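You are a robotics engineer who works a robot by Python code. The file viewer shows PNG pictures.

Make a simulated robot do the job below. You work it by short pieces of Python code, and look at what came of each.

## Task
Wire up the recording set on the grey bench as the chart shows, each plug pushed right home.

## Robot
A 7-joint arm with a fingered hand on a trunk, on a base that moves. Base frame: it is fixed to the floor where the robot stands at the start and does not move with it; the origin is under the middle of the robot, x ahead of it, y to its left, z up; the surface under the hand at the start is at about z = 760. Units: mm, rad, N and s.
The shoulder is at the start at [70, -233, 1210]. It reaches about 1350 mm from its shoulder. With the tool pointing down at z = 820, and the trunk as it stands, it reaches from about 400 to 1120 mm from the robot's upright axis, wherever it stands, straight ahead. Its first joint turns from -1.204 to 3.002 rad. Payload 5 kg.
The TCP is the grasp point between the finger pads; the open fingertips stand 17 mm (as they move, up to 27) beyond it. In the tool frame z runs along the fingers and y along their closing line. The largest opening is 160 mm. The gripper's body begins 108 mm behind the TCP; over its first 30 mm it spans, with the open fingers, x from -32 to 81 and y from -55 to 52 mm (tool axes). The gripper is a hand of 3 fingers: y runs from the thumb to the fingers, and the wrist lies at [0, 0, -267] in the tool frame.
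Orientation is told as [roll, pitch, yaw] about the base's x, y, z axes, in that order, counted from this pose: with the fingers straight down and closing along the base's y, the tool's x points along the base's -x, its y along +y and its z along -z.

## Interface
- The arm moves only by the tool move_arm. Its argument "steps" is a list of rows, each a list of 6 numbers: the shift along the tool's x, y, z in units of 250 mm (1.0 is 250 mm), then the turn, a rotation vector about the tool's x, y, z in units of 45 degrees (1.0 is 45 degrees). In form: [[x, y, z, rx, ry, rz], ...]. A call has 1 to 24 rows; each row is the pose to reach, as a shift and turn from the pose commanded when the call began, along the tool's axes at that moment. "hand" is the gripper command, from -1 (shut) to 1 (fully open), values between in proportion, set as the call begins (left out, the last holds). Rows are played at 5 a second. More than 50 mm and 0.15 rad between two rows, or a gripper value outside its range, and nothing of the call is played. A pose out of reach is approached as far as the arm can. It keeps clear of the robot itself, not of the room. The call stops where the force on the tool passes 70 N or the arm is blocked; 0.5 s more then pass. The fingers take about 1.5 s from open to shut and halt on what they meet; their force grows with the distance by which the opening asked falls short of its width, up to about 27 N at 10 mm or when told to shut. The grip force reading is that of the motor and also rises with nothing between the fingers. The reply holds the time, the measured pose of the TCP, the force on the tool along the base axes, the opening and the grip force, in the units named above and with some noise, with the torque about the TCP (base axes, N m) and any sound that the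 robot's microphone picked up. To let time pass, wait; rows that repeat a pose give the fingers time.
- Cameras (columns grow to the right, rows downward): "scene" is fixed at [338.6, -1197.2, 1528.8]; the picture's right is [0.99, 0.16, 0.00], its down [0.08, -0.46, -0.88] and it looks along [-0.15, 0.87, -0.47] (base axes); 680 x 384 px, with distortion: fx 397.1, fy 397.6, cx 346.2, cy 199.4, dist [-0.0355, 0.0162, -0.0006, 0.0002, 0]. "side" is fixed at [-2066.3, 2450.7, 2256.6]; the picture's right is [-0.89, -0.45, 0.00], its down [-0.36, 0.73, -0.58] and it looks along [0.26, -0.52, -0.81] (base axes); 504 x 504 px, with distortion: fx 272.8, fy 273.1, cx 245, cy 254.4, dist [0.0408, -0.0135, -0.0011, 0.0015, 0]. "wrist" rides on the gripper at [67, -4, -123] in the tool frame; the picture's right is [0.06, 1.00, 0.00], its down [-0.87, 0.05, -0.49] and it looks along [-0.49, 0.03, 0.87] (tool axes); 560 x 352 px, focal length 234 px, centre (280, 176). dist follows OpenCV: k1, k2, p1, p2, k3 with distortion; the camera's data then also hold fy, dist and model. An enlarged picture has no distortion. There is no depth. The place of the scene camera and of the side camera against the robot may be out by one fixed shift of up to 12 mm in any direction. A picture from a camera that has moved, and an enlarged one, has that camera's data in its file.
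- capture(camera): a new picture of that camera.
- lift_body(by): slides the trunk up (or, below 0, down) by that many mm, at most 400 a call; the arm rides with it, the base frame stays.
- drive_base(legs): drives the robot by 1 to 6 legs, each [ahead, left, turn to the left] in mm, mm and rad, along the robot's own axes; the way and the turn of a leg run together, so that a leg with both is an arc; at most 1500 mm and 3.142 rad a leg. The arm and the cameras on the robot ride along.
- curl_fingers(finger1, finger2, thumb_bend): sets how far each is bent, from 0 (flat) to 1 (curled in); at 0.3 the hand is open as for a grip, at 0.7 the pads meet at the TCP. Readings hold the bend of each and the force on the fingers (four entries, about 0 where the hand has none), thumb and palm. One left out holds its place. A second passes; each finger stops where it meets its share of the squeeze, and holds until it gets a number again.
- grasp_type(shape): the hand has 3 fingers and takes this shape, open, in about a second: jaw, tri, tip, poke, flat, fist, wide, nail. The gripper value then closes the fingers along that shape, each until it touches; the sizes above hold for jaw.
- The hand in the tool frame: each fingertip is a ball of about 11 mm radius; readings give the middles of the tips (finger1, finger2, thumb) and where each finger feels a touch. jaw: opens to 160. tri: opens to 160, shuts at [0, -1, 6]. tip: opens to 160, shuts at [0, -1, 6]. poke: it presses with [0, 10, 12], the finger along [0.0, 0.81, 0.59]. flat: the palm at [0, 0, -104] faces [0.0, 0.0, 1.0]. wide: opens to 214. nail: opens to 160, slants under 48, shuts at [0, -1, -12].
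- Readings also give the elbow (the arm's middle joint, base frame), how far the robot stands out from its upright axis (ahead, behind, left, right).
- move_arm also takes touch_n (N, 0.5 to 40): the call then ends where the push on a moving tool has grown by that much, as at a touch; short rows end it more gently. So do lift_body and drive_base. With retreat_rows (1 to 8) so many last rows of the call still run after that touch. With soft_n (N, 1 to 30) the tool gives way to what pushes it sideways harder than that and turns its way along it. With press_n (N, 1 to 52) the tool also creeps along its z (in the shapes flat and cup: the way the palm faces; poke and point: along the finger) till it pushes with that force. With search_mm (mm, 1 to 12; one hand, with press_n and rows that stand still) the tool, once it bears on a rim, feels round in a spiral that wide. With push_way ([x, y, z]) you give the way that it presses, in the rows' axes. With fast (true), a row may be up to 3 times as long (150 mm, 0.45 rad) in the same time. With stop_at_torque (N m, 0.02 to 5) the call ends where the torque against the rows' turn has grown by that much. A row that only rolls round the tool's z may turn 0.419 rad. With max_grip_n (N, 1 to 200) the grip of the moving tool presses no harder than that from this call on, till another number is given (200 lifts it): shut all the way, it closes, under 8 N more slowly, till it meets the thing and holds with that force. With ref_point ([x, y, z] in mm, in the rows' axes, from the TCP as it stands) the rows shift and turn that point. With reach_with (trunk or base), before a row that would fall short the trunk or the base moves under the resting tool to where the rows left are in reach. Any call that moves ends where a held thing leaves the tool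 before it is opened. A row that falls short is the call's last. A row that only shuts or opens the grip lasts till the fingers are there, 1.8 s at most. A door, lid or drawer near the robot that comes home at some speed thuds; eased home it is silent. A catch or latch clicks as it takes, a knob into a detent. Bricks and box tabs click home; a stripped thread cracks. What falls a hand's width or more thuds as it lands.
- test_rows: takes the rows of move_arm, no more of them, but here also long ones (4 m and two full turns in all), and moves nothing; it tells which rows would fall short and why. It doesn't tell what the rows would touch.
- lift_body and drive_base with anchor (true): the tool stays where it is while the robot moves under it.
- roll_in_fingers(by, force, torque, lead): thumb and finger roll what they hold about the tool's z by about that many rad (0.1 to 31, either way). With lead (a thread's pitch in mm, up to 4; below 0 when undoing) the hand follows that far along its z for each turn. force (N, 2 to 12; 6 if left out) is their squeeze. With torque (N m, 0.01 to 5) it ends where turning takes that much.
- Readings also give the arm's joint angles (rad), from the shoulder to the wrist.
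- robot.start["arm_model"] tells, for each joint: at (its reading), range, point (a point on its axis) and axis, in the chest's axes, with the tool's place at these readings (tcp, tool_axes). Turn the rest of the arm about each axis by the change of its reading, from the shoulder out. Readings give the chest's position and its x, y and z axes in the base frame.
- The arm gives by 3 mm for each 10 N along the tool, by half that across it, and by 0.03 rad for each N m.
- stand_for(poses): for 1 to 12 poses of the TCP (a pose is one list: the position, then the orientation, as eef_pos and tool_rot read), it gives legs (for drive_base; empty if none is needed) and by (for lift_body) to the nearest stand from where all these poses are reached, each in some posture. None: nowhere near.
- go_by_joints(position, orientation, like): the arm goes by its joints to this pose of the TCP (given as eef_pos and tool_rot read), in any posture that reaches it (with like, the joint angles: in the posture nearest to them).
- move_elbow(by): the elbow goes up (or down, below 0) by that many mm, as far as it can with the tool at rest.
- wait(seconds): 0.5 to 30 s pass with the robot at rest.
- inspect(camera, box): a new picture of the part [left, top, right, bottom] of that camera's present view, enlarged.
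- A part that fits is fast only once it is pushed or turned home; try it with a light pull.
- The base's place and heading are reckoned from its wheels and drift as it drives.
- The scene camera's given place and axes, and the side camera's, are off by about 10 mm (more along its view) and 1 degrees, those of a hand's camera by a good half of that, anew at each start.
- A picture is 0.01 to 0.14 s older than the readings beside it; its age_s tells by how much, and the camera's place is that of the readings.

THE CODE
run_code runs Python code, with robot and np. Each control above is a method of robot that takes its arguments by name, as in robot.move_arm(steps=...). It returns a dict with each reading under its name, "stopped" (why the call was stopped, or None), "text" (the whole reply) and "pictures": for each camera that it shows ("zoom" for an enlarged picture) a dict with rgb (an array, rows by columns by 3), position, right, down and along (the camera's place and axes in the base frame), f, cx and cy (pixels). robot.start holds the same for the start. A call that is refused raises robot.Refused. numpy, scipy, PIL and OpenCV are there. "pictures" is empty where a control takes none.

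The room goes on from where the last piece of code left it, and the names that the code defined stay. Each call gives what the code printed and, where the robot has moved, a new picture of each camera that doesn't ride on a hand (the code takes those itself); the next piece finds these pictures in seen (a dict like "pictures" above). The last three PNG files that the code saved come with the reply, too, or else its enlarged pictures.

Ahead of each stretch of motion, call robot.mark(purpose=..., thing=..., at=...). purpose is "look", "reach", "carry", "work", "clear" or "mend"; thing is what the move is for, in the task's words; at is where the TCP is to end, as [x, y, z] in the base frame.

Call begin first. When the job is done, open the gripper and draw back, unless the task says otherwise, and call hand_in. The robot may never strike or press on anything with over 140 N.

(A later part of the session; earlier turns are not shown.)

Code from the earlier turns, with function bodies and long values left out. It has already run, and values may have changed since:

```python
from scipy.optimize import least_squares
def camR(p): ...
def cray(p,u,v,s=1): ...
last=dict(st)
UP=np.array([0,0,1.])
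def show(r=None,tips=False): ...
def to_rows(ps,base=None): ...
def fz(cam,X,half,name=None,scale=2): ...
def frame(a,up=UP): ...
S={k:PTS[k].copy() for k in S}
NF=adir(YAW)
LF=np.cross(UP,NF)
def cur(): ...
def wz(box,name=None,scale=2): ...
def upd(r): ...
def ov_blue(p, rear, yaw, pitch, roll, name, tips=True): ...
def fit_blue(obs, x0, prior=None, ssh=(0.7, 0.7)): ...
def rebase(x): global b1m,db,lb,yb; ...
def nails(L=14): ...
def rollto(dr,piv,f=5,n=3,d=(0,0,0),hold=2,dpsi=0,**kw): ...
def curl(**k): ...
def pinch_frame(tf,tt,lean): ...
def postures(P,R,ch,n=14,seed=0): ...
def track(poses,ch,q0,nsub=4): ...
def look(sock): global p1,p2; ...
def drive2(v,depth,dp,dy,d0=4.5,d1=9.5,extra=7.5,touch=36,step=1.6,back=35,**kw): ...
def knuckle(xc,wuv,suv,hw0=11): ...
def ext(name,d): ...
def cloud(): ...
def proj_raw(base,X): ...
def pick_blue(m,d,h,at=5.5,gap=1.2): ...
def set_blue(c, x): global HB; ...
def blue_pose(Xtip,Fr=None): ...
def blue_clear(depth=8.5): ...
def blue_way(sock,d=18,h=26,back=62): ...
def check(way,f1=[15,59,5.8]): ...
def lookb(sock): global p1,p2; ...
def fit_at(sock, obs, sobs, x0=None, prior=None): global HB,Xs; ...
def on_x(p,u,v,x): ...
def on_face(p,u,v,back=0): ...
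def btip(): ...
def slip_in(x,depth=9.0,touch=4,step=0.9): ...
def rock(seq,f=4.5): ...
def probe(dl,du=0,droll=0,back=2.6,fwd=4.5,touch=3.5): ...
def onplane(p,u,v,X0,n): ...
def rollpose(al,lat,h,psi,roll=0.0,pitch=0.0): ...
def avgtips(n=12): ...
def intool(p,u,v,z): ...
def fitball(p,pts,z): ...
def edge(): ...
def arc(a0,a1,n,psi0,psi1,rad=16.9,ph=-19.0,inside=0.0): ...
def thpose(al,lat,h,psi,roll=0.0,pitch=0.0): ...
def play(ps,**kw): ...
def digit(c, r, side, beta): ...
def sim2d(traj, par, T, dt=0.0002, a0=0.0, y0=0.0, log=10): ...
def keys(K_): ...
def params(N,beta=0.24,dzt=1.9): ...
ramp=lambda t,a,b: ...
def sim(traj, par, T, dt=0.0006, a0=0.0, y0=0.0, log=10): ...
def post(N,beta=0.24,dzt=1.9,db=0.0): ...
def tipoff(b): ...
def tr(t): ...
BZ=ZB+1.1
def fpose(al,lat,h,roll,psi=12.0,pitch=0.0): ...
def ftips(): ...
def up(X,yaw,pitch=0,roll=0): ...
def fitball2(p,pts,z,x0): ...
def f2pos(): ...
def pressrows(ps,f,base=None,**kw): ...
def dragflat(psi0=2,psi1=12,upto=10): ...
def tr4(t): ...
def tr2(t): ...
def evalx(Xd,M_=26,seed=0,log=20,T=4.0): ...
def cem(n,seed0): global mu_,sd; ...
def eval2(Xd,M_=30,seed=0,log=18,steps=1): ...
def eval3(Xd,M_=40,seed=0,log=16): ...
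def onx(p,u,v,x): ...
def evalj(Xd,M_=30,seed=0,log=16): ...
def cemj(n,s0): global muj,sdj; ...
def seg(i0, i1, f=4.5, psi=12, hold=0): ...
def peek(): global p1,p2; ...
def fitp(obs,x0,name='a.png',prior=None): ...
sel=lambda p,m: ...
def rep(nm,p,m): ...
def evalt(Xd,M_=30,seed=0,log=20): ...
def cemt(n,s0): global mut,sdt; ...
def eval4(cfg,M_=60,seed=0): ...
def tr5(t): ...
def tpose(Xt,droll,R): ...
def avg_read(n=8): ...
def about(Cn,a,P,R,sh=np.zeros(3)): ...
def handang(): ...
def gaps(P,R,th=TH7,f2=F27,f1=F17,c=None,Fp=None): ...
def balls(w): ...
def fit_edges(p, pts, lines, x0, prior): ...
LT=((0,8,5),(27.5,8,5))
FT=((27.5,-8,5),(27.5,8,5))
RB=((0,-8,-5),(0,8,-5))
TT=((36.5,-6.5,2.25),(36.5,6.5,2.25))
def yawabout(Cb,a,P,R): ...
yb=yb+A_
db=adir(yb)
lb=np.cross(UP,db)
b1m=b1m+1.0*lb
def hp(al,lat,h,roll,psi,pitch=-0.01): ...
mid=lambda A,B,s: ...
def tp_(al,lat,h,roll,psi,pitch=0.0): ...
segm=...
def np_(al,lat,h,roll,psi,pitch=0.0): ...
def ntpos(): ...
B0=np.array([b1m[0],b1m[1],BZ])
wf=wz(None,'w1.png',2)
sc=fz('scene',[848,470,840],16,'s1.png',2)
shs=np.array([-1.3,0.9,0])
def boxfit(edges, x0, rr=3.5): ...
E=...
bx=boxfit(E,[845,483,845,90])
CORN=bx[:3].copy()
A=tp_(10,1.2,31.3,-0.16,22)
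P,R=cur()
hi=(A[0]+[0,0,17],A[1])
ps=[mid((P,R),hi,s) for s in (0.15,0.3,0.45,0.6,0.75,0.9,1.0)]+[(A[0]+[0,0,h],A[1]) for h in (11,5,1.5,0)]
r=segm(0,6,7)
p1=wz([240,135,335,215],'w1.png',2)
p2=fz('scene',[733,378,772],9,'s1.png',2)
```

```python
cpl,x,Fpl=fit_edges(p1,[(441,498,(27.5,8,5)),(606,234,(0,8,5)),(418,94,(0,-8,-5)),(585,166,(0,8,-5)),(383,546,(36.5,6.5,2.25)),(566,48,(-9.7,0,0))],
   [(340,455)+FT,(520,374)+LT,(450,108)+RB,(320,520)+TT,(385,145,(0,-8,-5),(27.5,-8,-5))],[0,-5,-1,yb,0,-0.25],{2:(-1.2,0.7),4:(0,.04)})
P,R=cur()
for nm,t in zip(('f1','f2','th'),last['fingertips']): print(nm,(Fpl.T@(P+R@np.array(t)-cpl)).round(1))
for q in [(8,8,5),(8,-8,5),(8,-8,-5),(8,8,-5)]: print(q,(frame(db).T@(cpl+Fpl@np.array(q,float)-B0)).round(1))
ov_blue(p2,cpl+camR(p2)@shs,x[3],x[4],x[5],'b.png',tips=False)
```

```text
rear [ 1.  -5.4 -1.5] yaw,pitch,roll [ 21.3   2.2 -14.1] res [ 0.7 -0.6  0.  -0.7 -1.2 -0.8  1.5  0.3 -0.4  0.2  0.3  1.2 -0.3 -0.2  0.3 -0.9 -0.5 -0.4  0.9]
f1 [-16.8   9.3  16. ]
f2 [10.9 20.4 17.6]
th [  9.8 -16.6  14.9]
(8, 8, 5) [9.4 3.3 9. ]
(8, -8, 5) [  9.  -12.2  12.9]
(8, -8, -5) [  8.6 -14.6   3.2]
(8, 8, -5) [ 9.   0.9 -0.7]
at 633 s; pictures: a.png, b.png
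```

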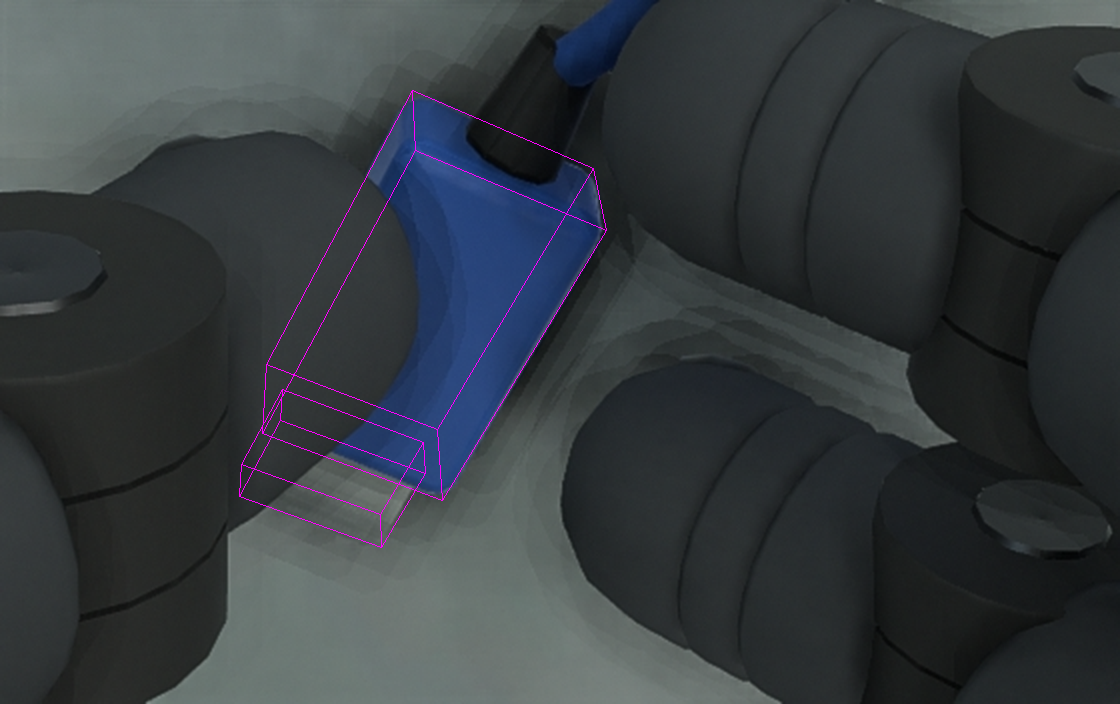

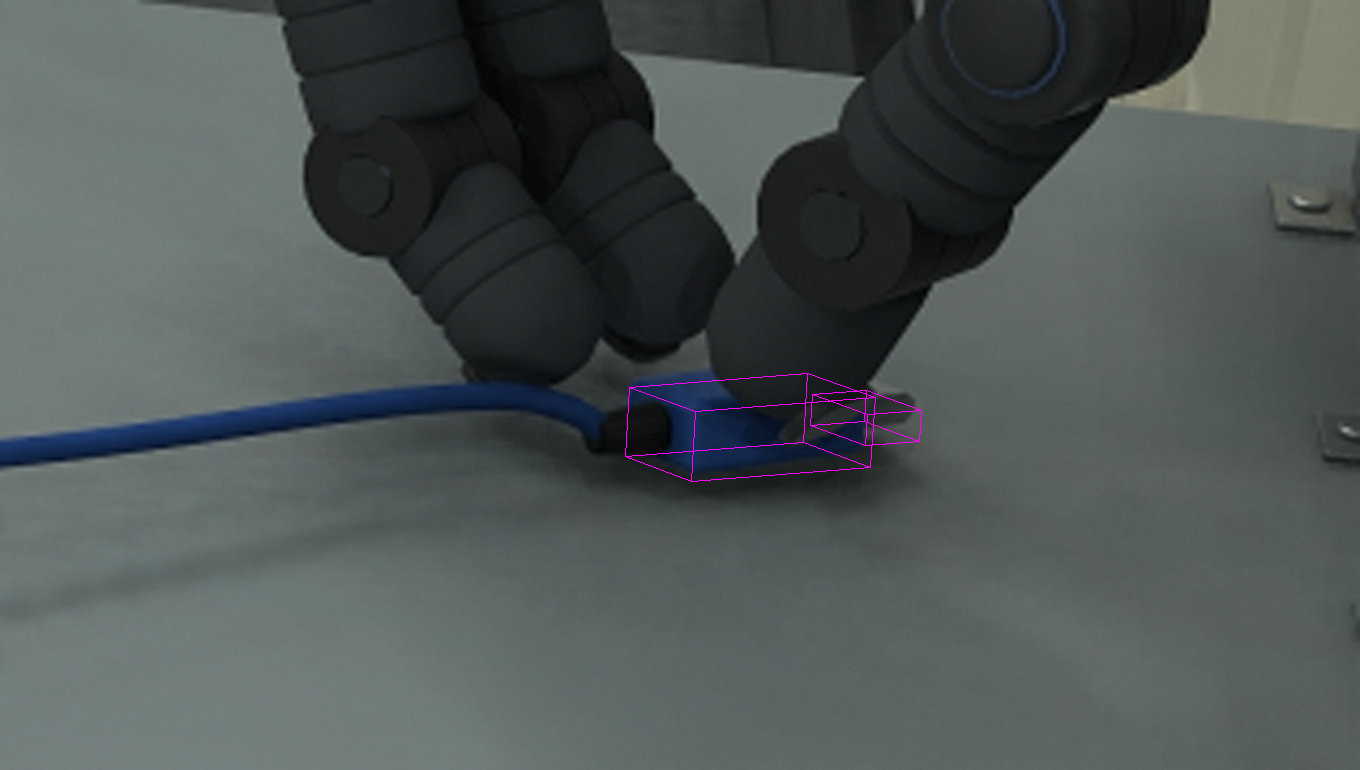

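```python
rebase(x); b1m=b1m+1.2*lb; B0=np.array([b1m[0],b1m[1],BZ]); THm=np.array([0.3,-18.5,5.6]); ftips(); a=handang()
P,R=cur(); t0=frame(db).T@(P+R@THm-B0); print(t0)
keys=[tp_(t0[0],t0[1],22.6,-0.14,22.5),tp_(t0[0],t0[1],20.6,-0.11,21),tp_(t0[0]-0.3,t0[1]-0.4,19.6,-0.09,19.5),tp_(t0[0]-1.5,t0[1]-1.3,18.9,-0.08,18),tp_(t0[0]-2.8,t0[1]-2.3,18.0,-0.07,16.5),tp_(t0[0]-3.6,t0[1]-2.9,17.4,-0.06,15.5)]
r=upd(robot.move_arm(steps=to_rows(keys))); show(); ftips()
p1=wz([240,135,335,215],'w1.png',2)
p2=fz('scene',[733,378,772],9,'s1.png',1)
```

```text
tips (along,left,h) [array([-16.29,  11.73,  20.3 ]), array([11.38, 22.88, 18.09]), array([ 10.48, -13.63,  24.57])] touch []
lean-back 0.001 psi 23.7 roll -0.162
[ 10.64 -13.24  24.5 ]
t 634.9 pos [729.9, 372.6, 783.6] rot [-0.059, 0.012, 0.649] F [0.3, 0.4, 1.5] T [0.01, 0.0, 0.01] w 9.1 grip 0.0 stop None
   q [1.745, 0.846, -2.021, 1.525, -1.269, 0.065, 0.021] tips [[14.8, 15.5, 5.7], [-15.1, 14.8, 6.1], [0.3, -16.8, 5.9]] ff [0.1, 0.0, 0.1, 0.1, 0.9, 0.0]
tips (along,left,h) [array([-15.39,  14.01,  17.53]), array([13.57, 21.48, 16.82]), array([  7.38, -13.06,  19.06])] touch [None, None, array([ 7.18, -5.35, 11.48])]
at 635 s; pictures: scene, side, w1.png, s1.png
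```

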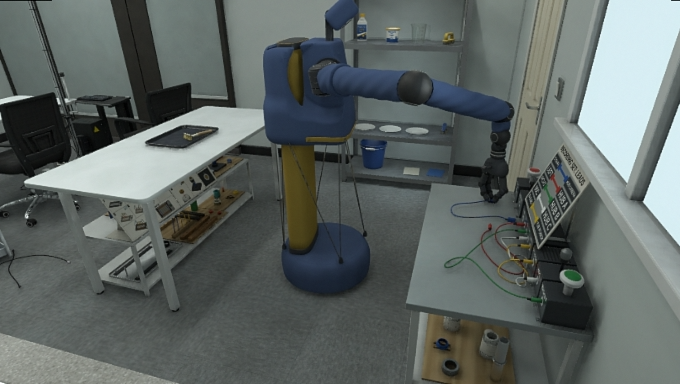

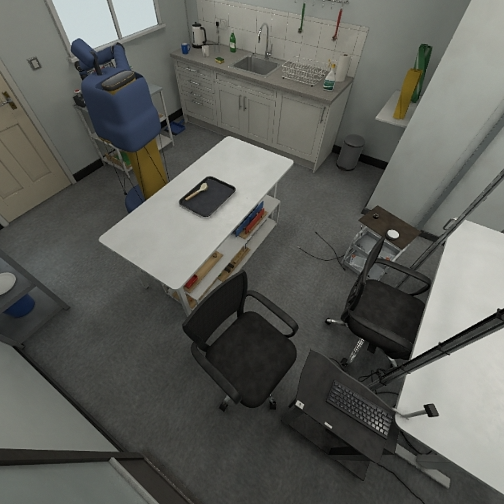

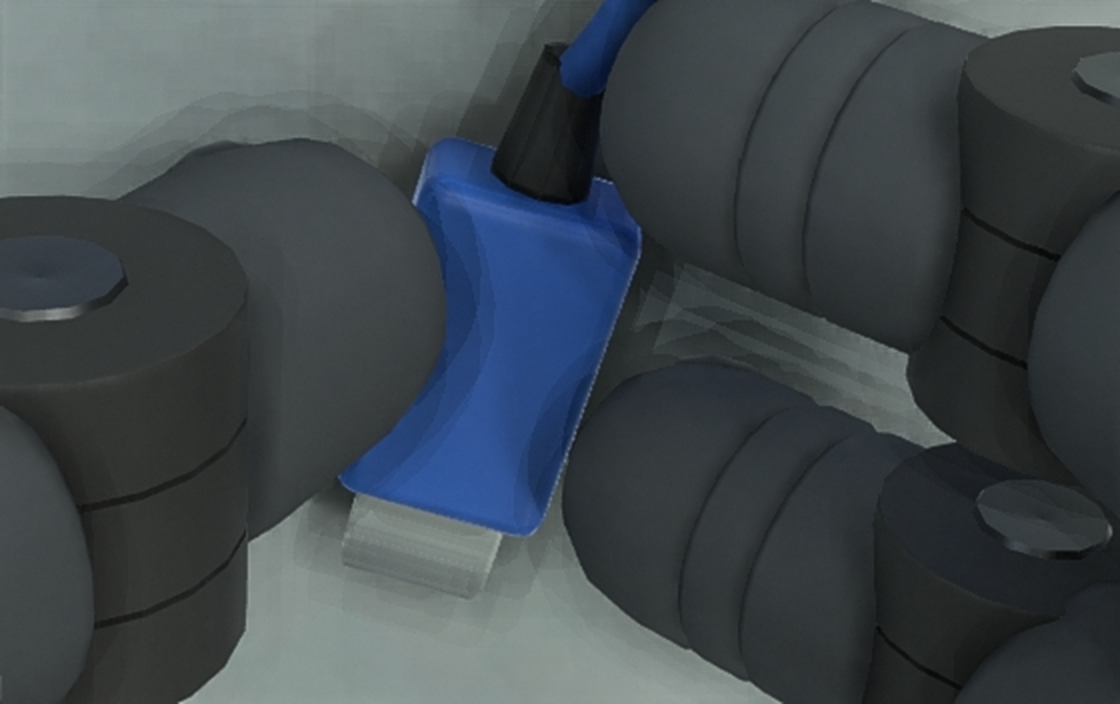

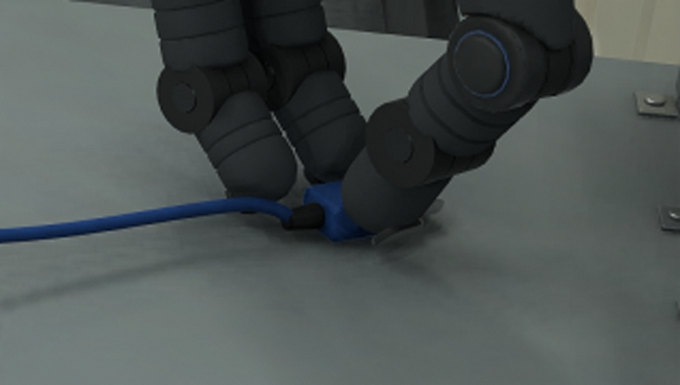

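```python
cpl,x,Fpl=fit_edges(p1,[(534,541,(27.5,8,5)),(646,246,(0,8,5)),(443,134,(0,-8,-5)),(336,486,(27.5,-8,5)),(477,600,(36.5,6.5,2.25)),(339,561,(36.5,-6.5,2.25)),(574,64,(-9.7,0,0))],
   [(440,512)+FT,(590,392)+LT,(480,146)+RB,(600,178)+RB,(410,580)+TT],[-2,3,-3,yb,0,0],{2:(-3,0.5),4:(0,.03)})
P,R=cur()
for nm,t in zip(('f1','f2','th'),last['fingertips']): print(nm,(Fpl.T@(P+R@np.array(t)-cpl)).round(1))
```

```text
rear [-0.4  3.2 -3. ] yaw,pitch,roll [24.3  0.1 -1.4] res [-0.3 -0.5 -0.8 -0.4 -0.3 -0.5  0.7  0.2  1.3  0.2 -1.1  0.1  0.9  1.3 -0.3 -0.6  0.7  0.2 -0.3  0.   0.1]
f1 [-14.5  11.2  12.9]
f2 [14.8 17.2 12.4]
th [  6.9 -17.   13.8]
at 635 s; pictures: a.png
```

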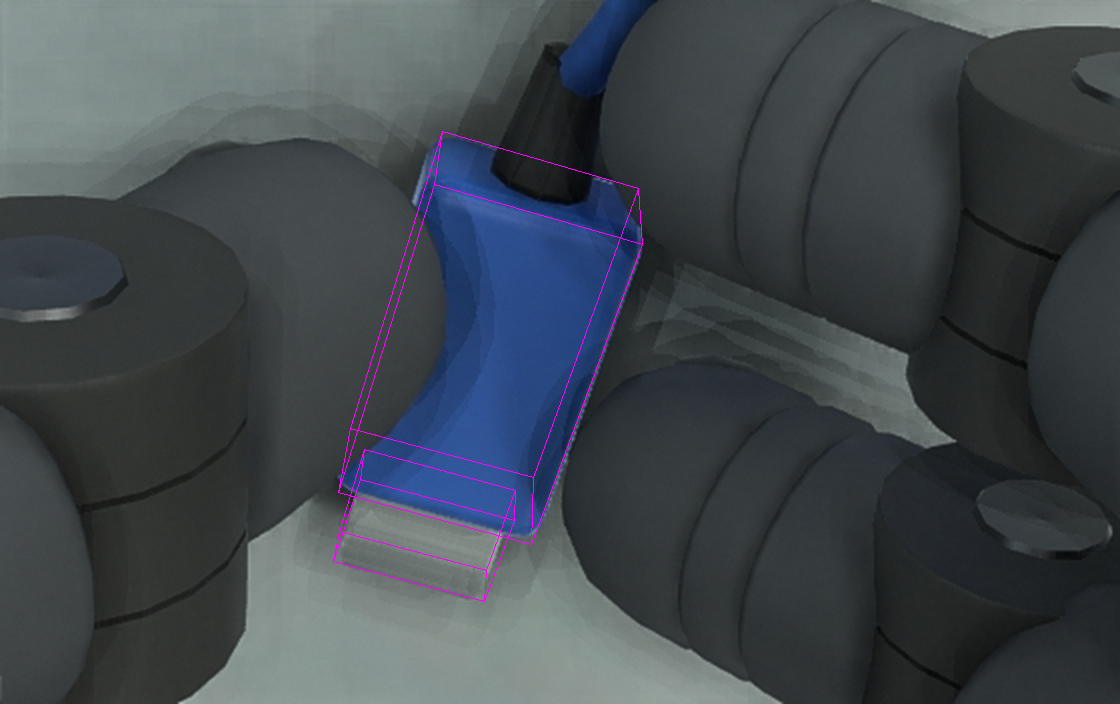

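```python
rebase(x); B0=np.array([b1m[0],b1m[1],BZ]); THm=np.array([0.3,-16.8,5.9]); a=handang()
P,R=cur(); t0=frame(db).T@(P+R@THm-B0); print(t0)
keys=[tp_(t0[0]+0.1*i,t0[1]-0.15*i,t0[2]-1.25*i,a[2]+0.002*i,np.degrees(a[1])+0.5*i,pitch=-0.002*i) for i in range(1,6)]
r=upd(robot.move_arm(steps=to_rows(keys))); show(); ftips()
r=pressrows([cur()]*4,13)
p1=wz([240,135,335,215],'w1.png',2)
p2=fz('scene',[733,378,772],9,'s1.png',1)
```

```text
lean-back 0.002 psi 12.9 roll -0.060
[  6.91 -16.66  19.06]
t 636.4 pos [730.3, 371.7, 779.3] rot [-0.045, 0.023, 0.684] F [-1.8, 0.7, 7.2] T [0.03, 0.05, -0.03] w 9.8 grip 0.1 stop None
   q [1.74, 0.838, -2.026, 1.504, -1.272, 0.082, -0.028] tips [[15.0, 14.5, 6.9], [-14.5, 15.9, 7.5], [0.3, -16.8, 5.9]] ff [0.0, 2.4, 0.1, 0.0, 2.3, 0.0]
tips (along,left,h) [array([-15.24,   9.08,  12.53]), array([12.89, 18.01, 11.17]), array([  7.07, -17.28,  14.61])] touch [None, array([18.22, 13.33,  4.64]), array([ 7.37, -8.24, 11.15])]
t 637.4 pos [728.8, 371.4, 778.7] rot [-0.045, 0.02, 0.688] F [-1.9, -1.8, 12.2] T [0.11, 0.04, 0.01] w 11.5 grip 0.0 stop None
   q [1.738, 0.838, -2.025, 1.503, -1.269, 0.082, -0.03] tips [[14.9, 15.9, 6.2], [-14.9, 14.8, 5.9], [-0.9, -17.9, 5.6]] ff [0.1, 8.2, 0.0, 0.1, 3.9, 0.0]
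f2 ball [14.8 15.5 12.6]
tips (along,left,h) [array([-15.97,  10.68,  12.87]), array([13.08, 17.4 , 12.58]), array([  8.12, -17.76,  14.66])] touch [None, array([17.72, 15.47,  2.02]), array([ 7.25, -7.87, 11.78])]
at 638 s; pictures: scene, side, w1.png, s1.png
```

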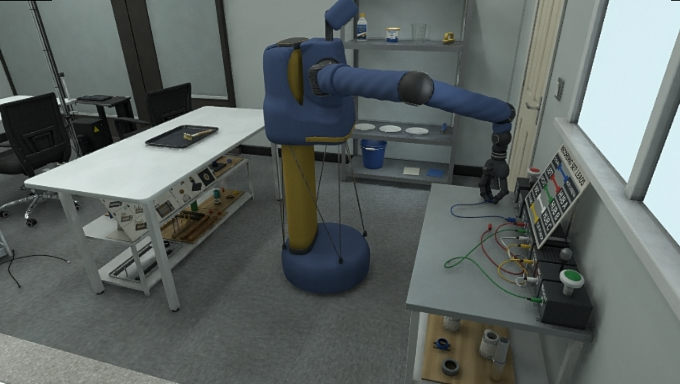

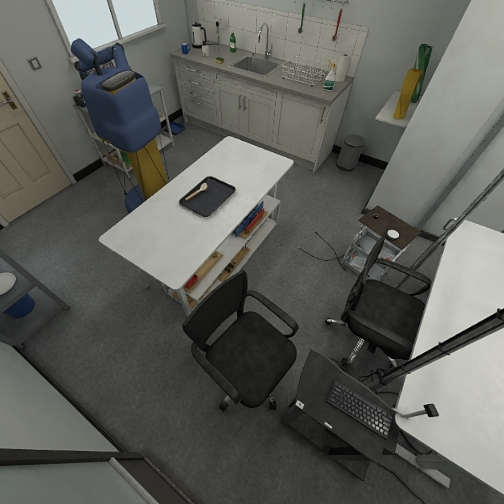

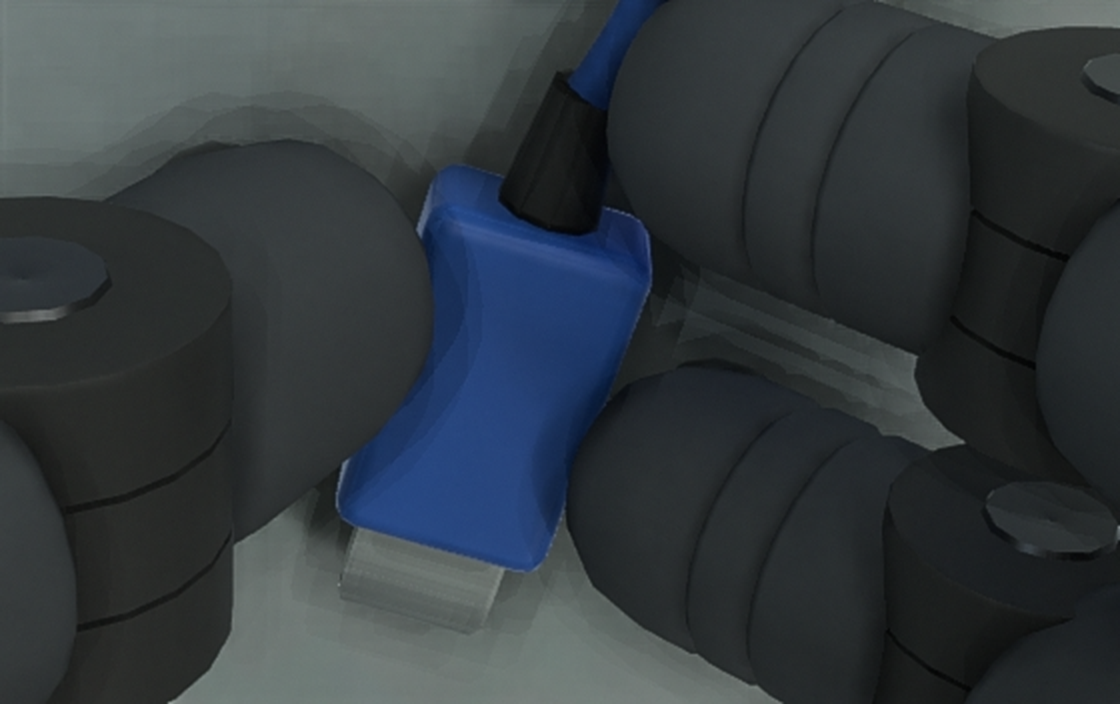

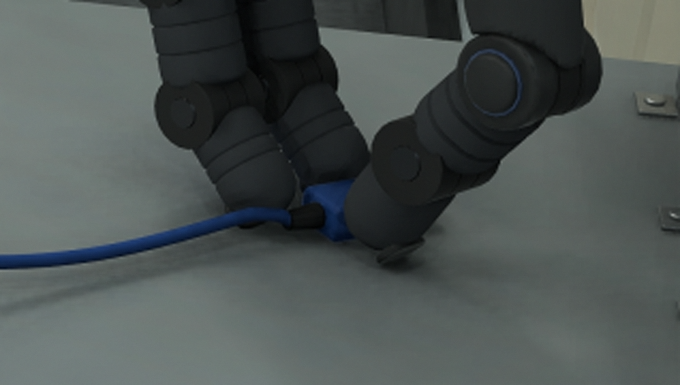

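```python
P,R=cur(); Cn=P+R@np.array([-15,14.8,18.5])
r=pressrows([about(Cn,0.015*i,P,R) for i in (1,2,3,3)],15)
robot.mark(purpose='carry',thing='blue plug to the LEFT box corner (seat it deeper)',at=list(CORN+[0,0,15]))
P,R=cur()
r=upd(robot.move_arm(steps=to_rows([(P+[0,0,h],R) for h in (2.5,5,8,11)]))); show(); ftips(); print(r.get('touch'))
p1=wz([240,135,335,215],'w1.png',2)
p2=fz('scene',[733,378,776],9,'s1.png',2)
```

```text
t 639.5 pos [730.1, 369.9, 776.6] rot [-0.007, 0.01, 0.687] F [-1.3, -0.5, 15.8] T [0.01, -0.02, -0.01] w 12.7 grip 8.3 stop None
   q [1.73, 0.841, -2.016, 1.477, -1.267, 0.122, -0.058] tips [[14.9, 15.2, 6.5], [-14.9, 15.8, 4.4], [0.3, -16.5, 4.2]] ff [1.8, 9.6, 0.0, 0.1, 9.8, 0.0]
f2 ball [15.6 14.  11.5]
tips (along,left,h) [array([-15.04,   8.6 ,  11.34]), array([13.6 , 16.93, 13.07]), array([  7.31, -18.2 ,  13.67])] touch [array([-12.01,   0.58,   6.68]), array([16.89, 13.21,  5.77]), array([  7.97, -10.5 ,   8.39])]
t 640.8 pos [730.0, 370.1, 783.2] rot [-0.004, 0.015, 0.686] F [-0.8, 0.0, 0.3] T [-0.04, 0.0, 0.01] w 10.3 grip 1.5 stop None
   q [1.737, 0.843, -2.012, 1.482, -1.278, 0.124, -0.056] tips [[14.6, 14.3, 6.2], [-14.9, 15.8, 6.5], [0.3, -16.5, 4.2]] ff [0.0, 0.8, 0.0, 0.1, 1.1, 0.0]
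tips (along,left,h) [array([-14.85,   7.32,  17.74]), array([13.23, 16.44, 17.  ]), array([  6.99, -18.68,  19.69])] touch [None, array([14.83,  6.91, 14.96]), array([ 5.7 , -9.75, 11.43])]
[None, [-14.0, 6.2, 8.6], [-0.9, -7.5, 12.4]]
at 641 s; pictures: scene, side, w1.png, s1.png
```

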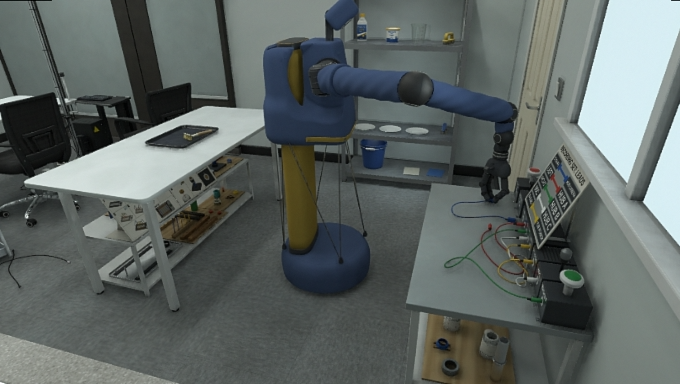

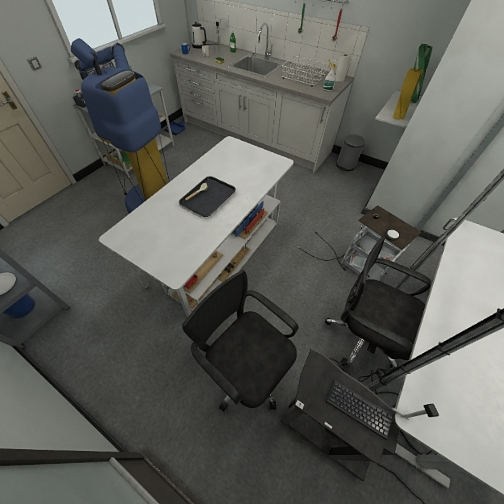

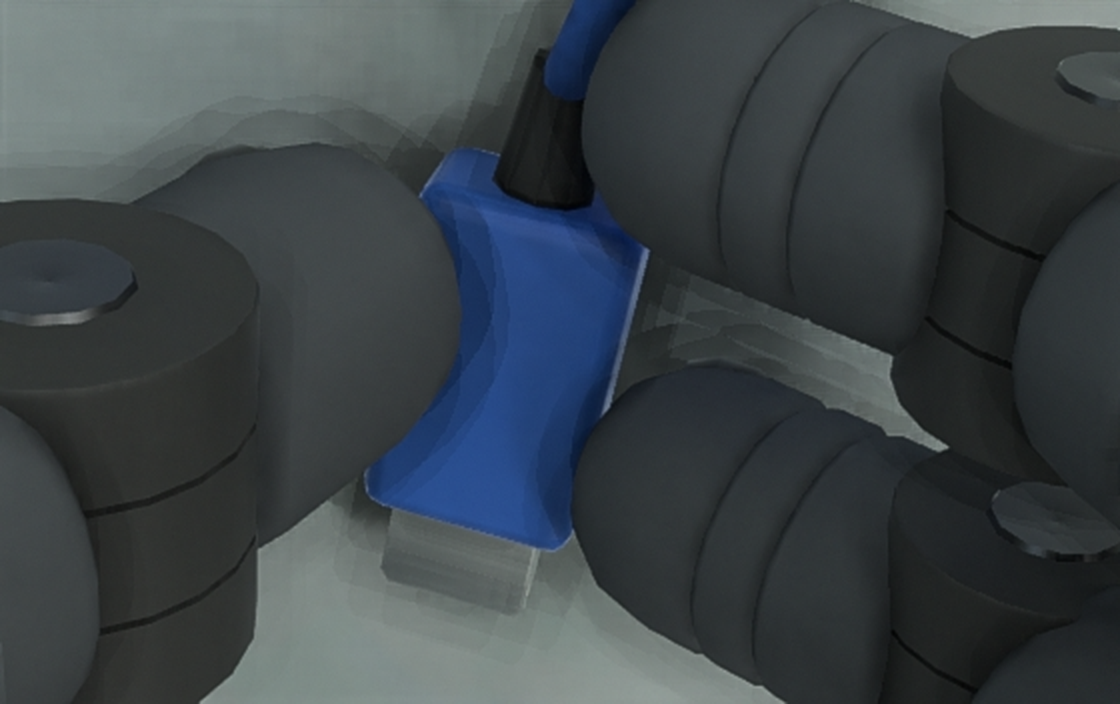

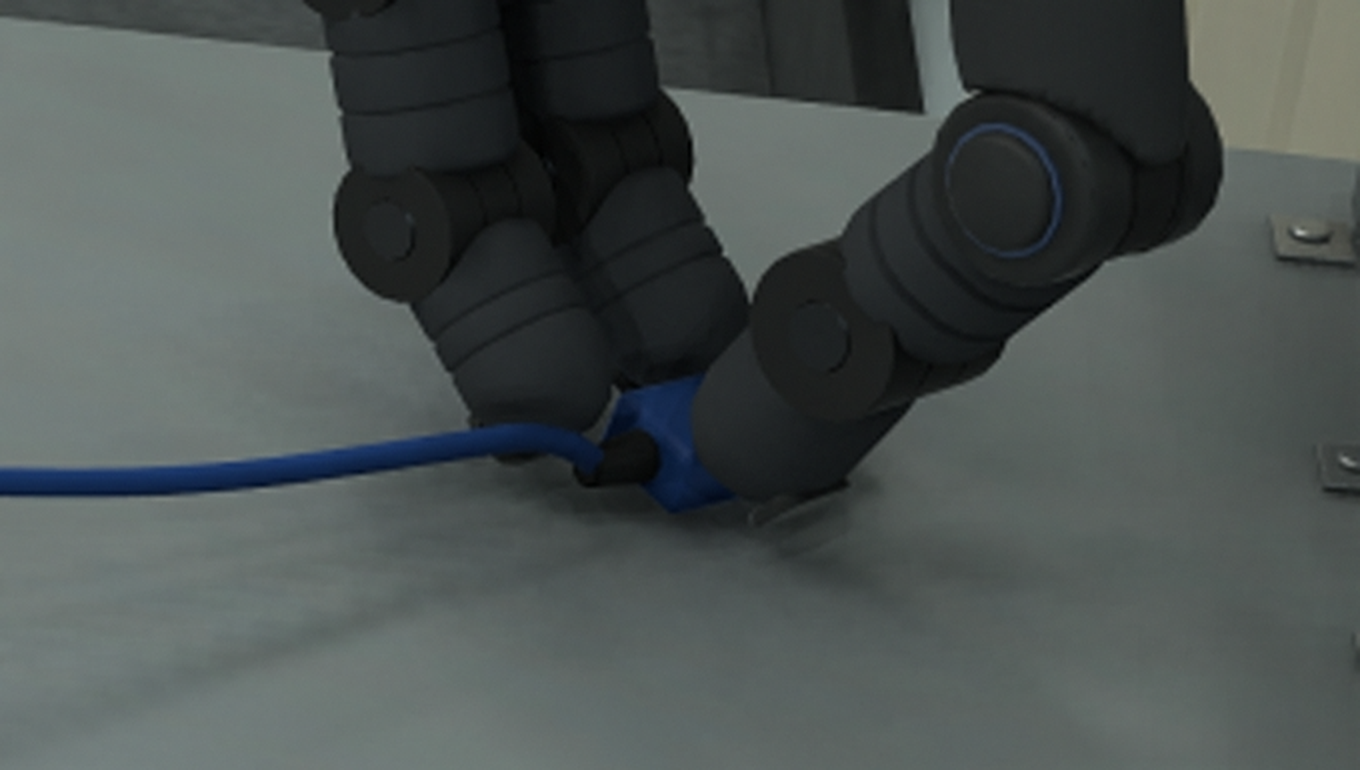

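```python
obs=[(p1,563,555,(27.5,8,5)),(p1,362,499,(27.5,-8,5)),(p1,456,144,(0,-8,-5)),(p1,520,616,(36.5,6.5,2.25)),(p1,380,578,(36.5,-6.5,2.25)),(p1,562,72,(-9.7,0,0)),
     (p2,671,516,(0,-8,-5)),(p2,622,391,(0,8,5)),(p2,582,470,(-9.7,0,0))]
cpl,x,Fpl=fitp(obs,[0,0,0,yb,0,0.2],prior={6:(-1.3,0.3),7:(0.9,0.3)})
ov_blue(p2,cpl+camR(p2)@np.array([x[6],x[7],0]),x[3],x[4],x[5],'b.png',tips=False)
P,R=cur()
for nm,t in zip(('f1','f2','th'),last['fingertips']): print(nm,(Fpl.T@(P+R@np.array(t)-cpl)).round(1))
```

```text
rear [-1.09 -2.02 -1.07] yaw,pitch,roll [32.72  1.11 13.11] shift [-1.28  0.86] res [-0.79 -0.02  0.42  0.02 -0.28 -0.43  0.94  0.81 -0.82 -0.2   0.53  0.03 -0.88  0.5  -1.29  0.55  2.09 -0.83 -0.26  0.17  0.07 -0.15]
(0, 8, 5) [-1.9  4.6 13.5] (0, -8, 5) [  0.3 -10.8   9.9] (0, -8, -5) [-0.2 -8.6  0.1] (27.5, -8, -5) [27.  -4.6 -0.4] (27.5, 8, -5) [24.7 10.8  3.2] 
in the plug frame: f2 [18.2 15.2  7.8] thumb [  6.3 -12.4  15.4]
f1 [-12.5  13.4   7.8]
f2 [16.7 18.1  6.6]
th [  5.3 -14.3  16.6]
at 641 s; pictures: a.png, b.png
```

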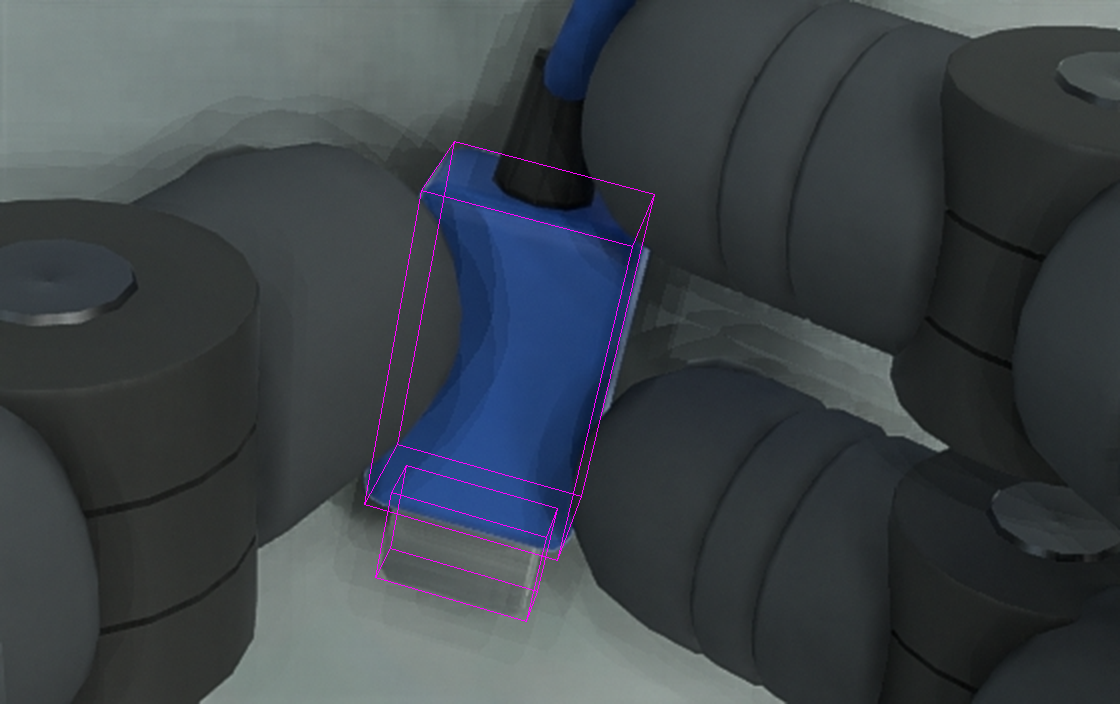

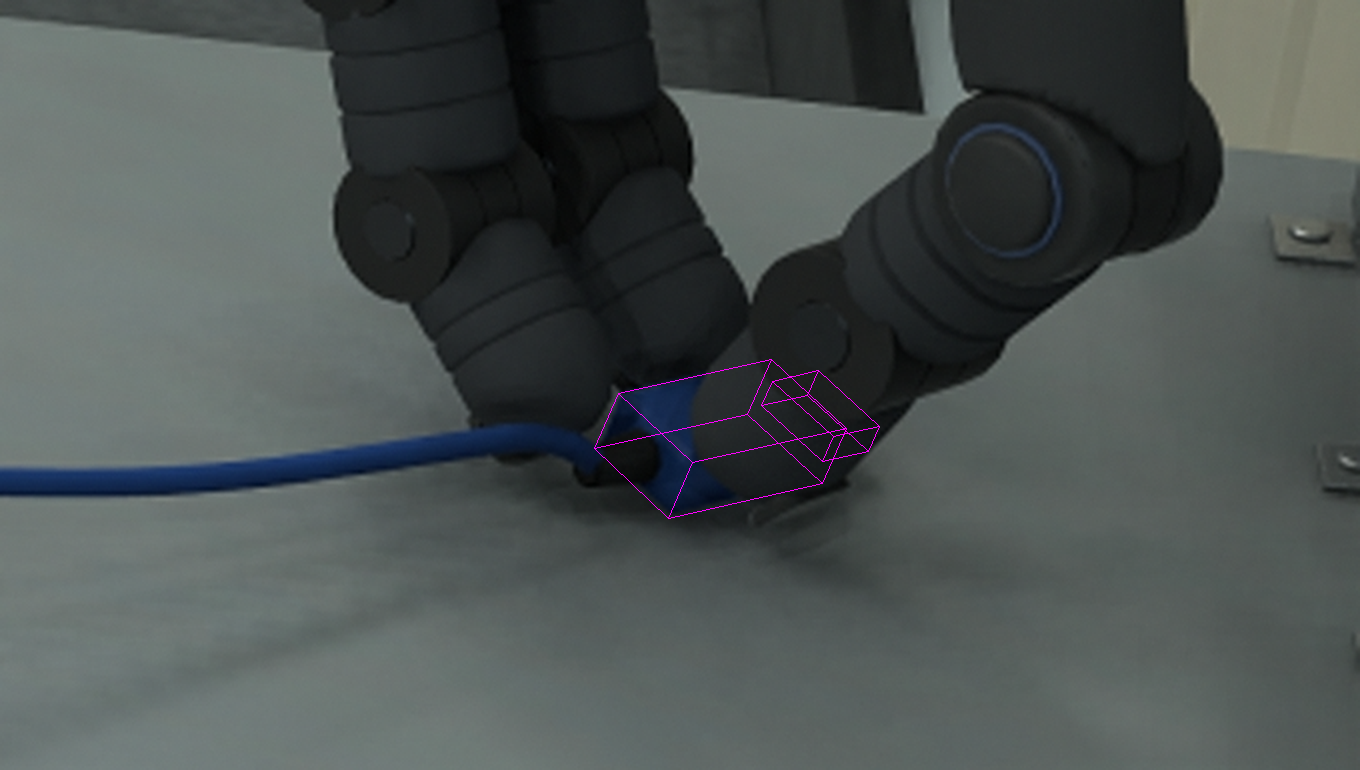

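```python
def onz(p,u,v,z):
    o,d=cray(p,u,v,2)
    if p['cam']=='scene': o=o-camR(p)@shs
    return o+d*(z-o[2])/d[2]
for nm,p,pts in (('wrist',wf,[(535,578),(660,524),(790,470),(1010,375),(1118,329)]),('scene',p2,[(2,16),(320,46),(690,88),(925,112),(1355,158)])):
    Q=np.array([onz(p,u,v,BZ) for u,v in pts]); print(nm,Q[:,:2].round(1).tolist()); print('   left of LEFT socket',((Q-S['LEFT'])@LF).round(1),'along',((Q-S['LEFT'])@NF).round(0))
q=fz('scene',[620,540,755],60,'s1.png',2)
w=wz([400,150,560,300],'w1.png',2)
```

```text
wrist [[866.5, 506.4], [783.7, 517.5], [714.6, 527.9], [622.5, 540.1], [586.3, 545.1]]
   left of LEFT socket [71.2 71.5 73.  73.2 73.6] along [  18.  -65. -135. -228. -265.]
scene [[661.7, 531.2], [707.9, 527.0], [760.5, 519.6], [793.7, 516.0], [853.6, 508.6]]
   left of LEFT socket [69.5 71.3 70.7 71.4 71.8] along [-188. -142.  -89.  -55.    5.]
at 641 s; pictures: s1.png, w1.png
```

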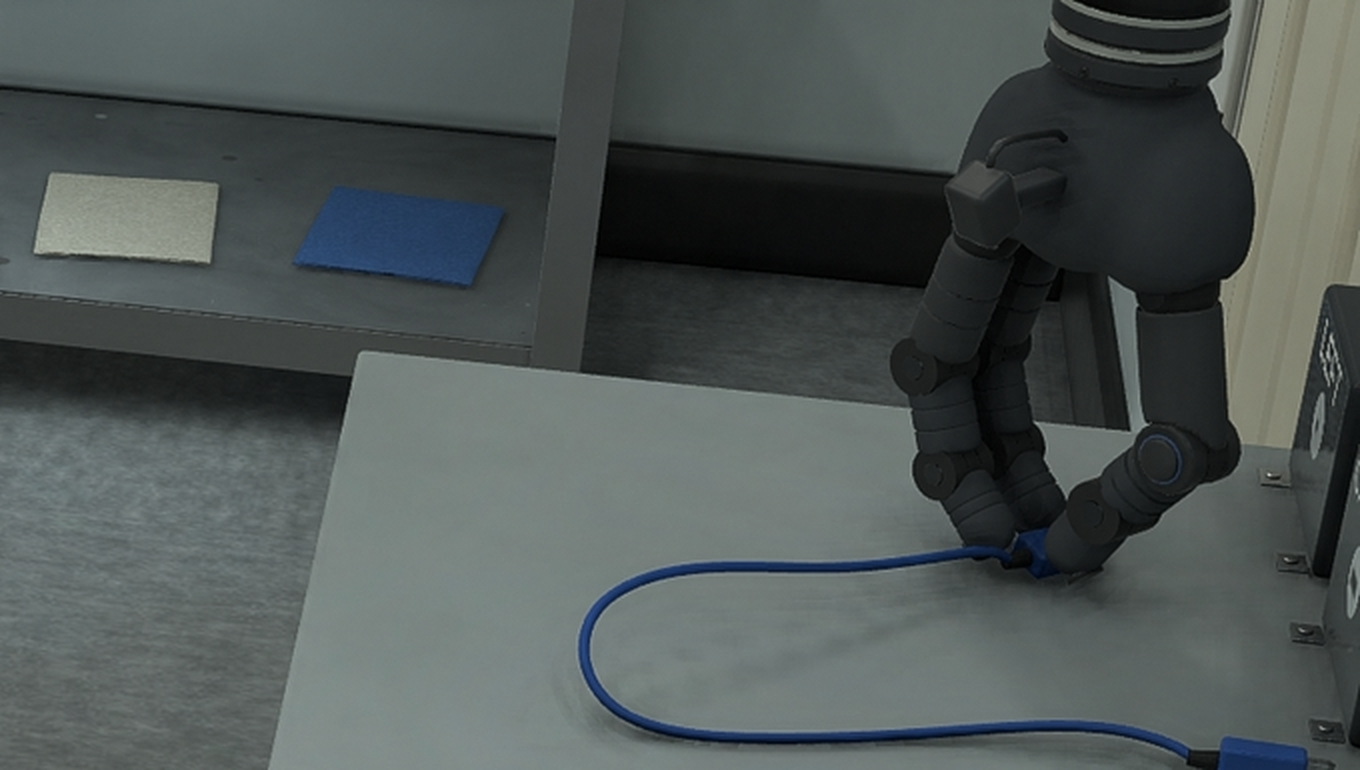

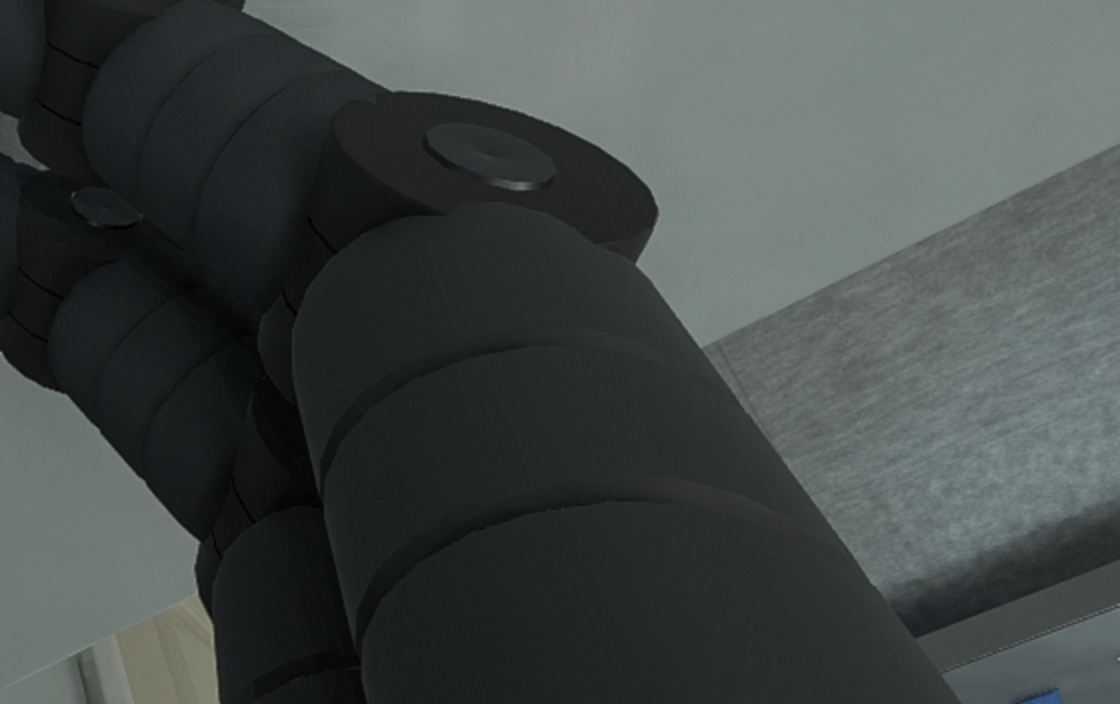

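```python
rebase(x); B0=np.array([b1m[0],b1m[1],BZ]); a=handang()
EDGE=S['LEFT']+72.5*LF; EDGE[2]=BZ
P,R=cur()
robot.mark(purpose='carry',thing='blue plug to the bench edge (grip it deeper there)',at=[738,515,779])
r=upd(robot.move_arm(steps=to_rows([(P-[0,0,h],R) for h in (1.7,3.4,5,6.2)]))); show(); ftips()
r=pressrows([cur()]*2,9)
p1=wz([240,135,335,215],'w1.png',2)
p2=fz('scene',[733,378,772],9,'s1.png',1)
```

```text
lean-back -0.014 psi 6.6 roll -0.007
t 642.2 pos [730.0, 370.9, 780.5] rot [0.0, 0.013, 0.687] F [-1.3, 0.3, 6.5] T [-0.02, 0.02, 0.01] w 10.3 grip 2.7 stop None
   q [1.73, 0.843, -2.011, 1.477, -1.272, 0.127, -0.061] tips [[14.6, 14.3, 6.2], [-14.8, 17.2, 7.0], [0.3, -16.5, 4.2]] ff [0.0, 2.9, 0.1, 0.0, 3.8, 0.0]
tips (along,left,h) [array([-11.89,  11.45,  14.48]), array([16.96, 17.73, 13.31]), array([  5.9 , -17.49,  16.3 ])] touch [None, array([16.85,  8.25, 12.92]), array([ 5.82, -7.83, 11.39])]
t 642.8 pos [730.2, 370.6, 780.3] rot [0.0, 0.012, 0.689] F [-1.0, 1.0, 8.6] T [0.05, 0.05, 0.01] w 9.8 grip 1.6 stop None
   q [1.728, 0.843, -2.011, 1.475, -1.272, 0.129, -0.063] tips [[14.6, 14.3, 6.2], [-14.8, 17.2, 7.0], [0.2, -15.8, 5.3]] ff [0.1, 3.4, 0.0, 0.1, 3.6, 0.1]
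f2 ball [18.8 12.9 14.1]
tips (along,left,h) [array([-11.91,  11.06,  14.23]), array([16.93, 17.37, 13.07]), array([  5.92, -17.15,  14.96])] touch [None, array([19.08,  9.97, 10.16]), array([ 5.42, -8.05, 12.35])]
at 643 s; pictures: scene, side, w1.png, s1.png
```

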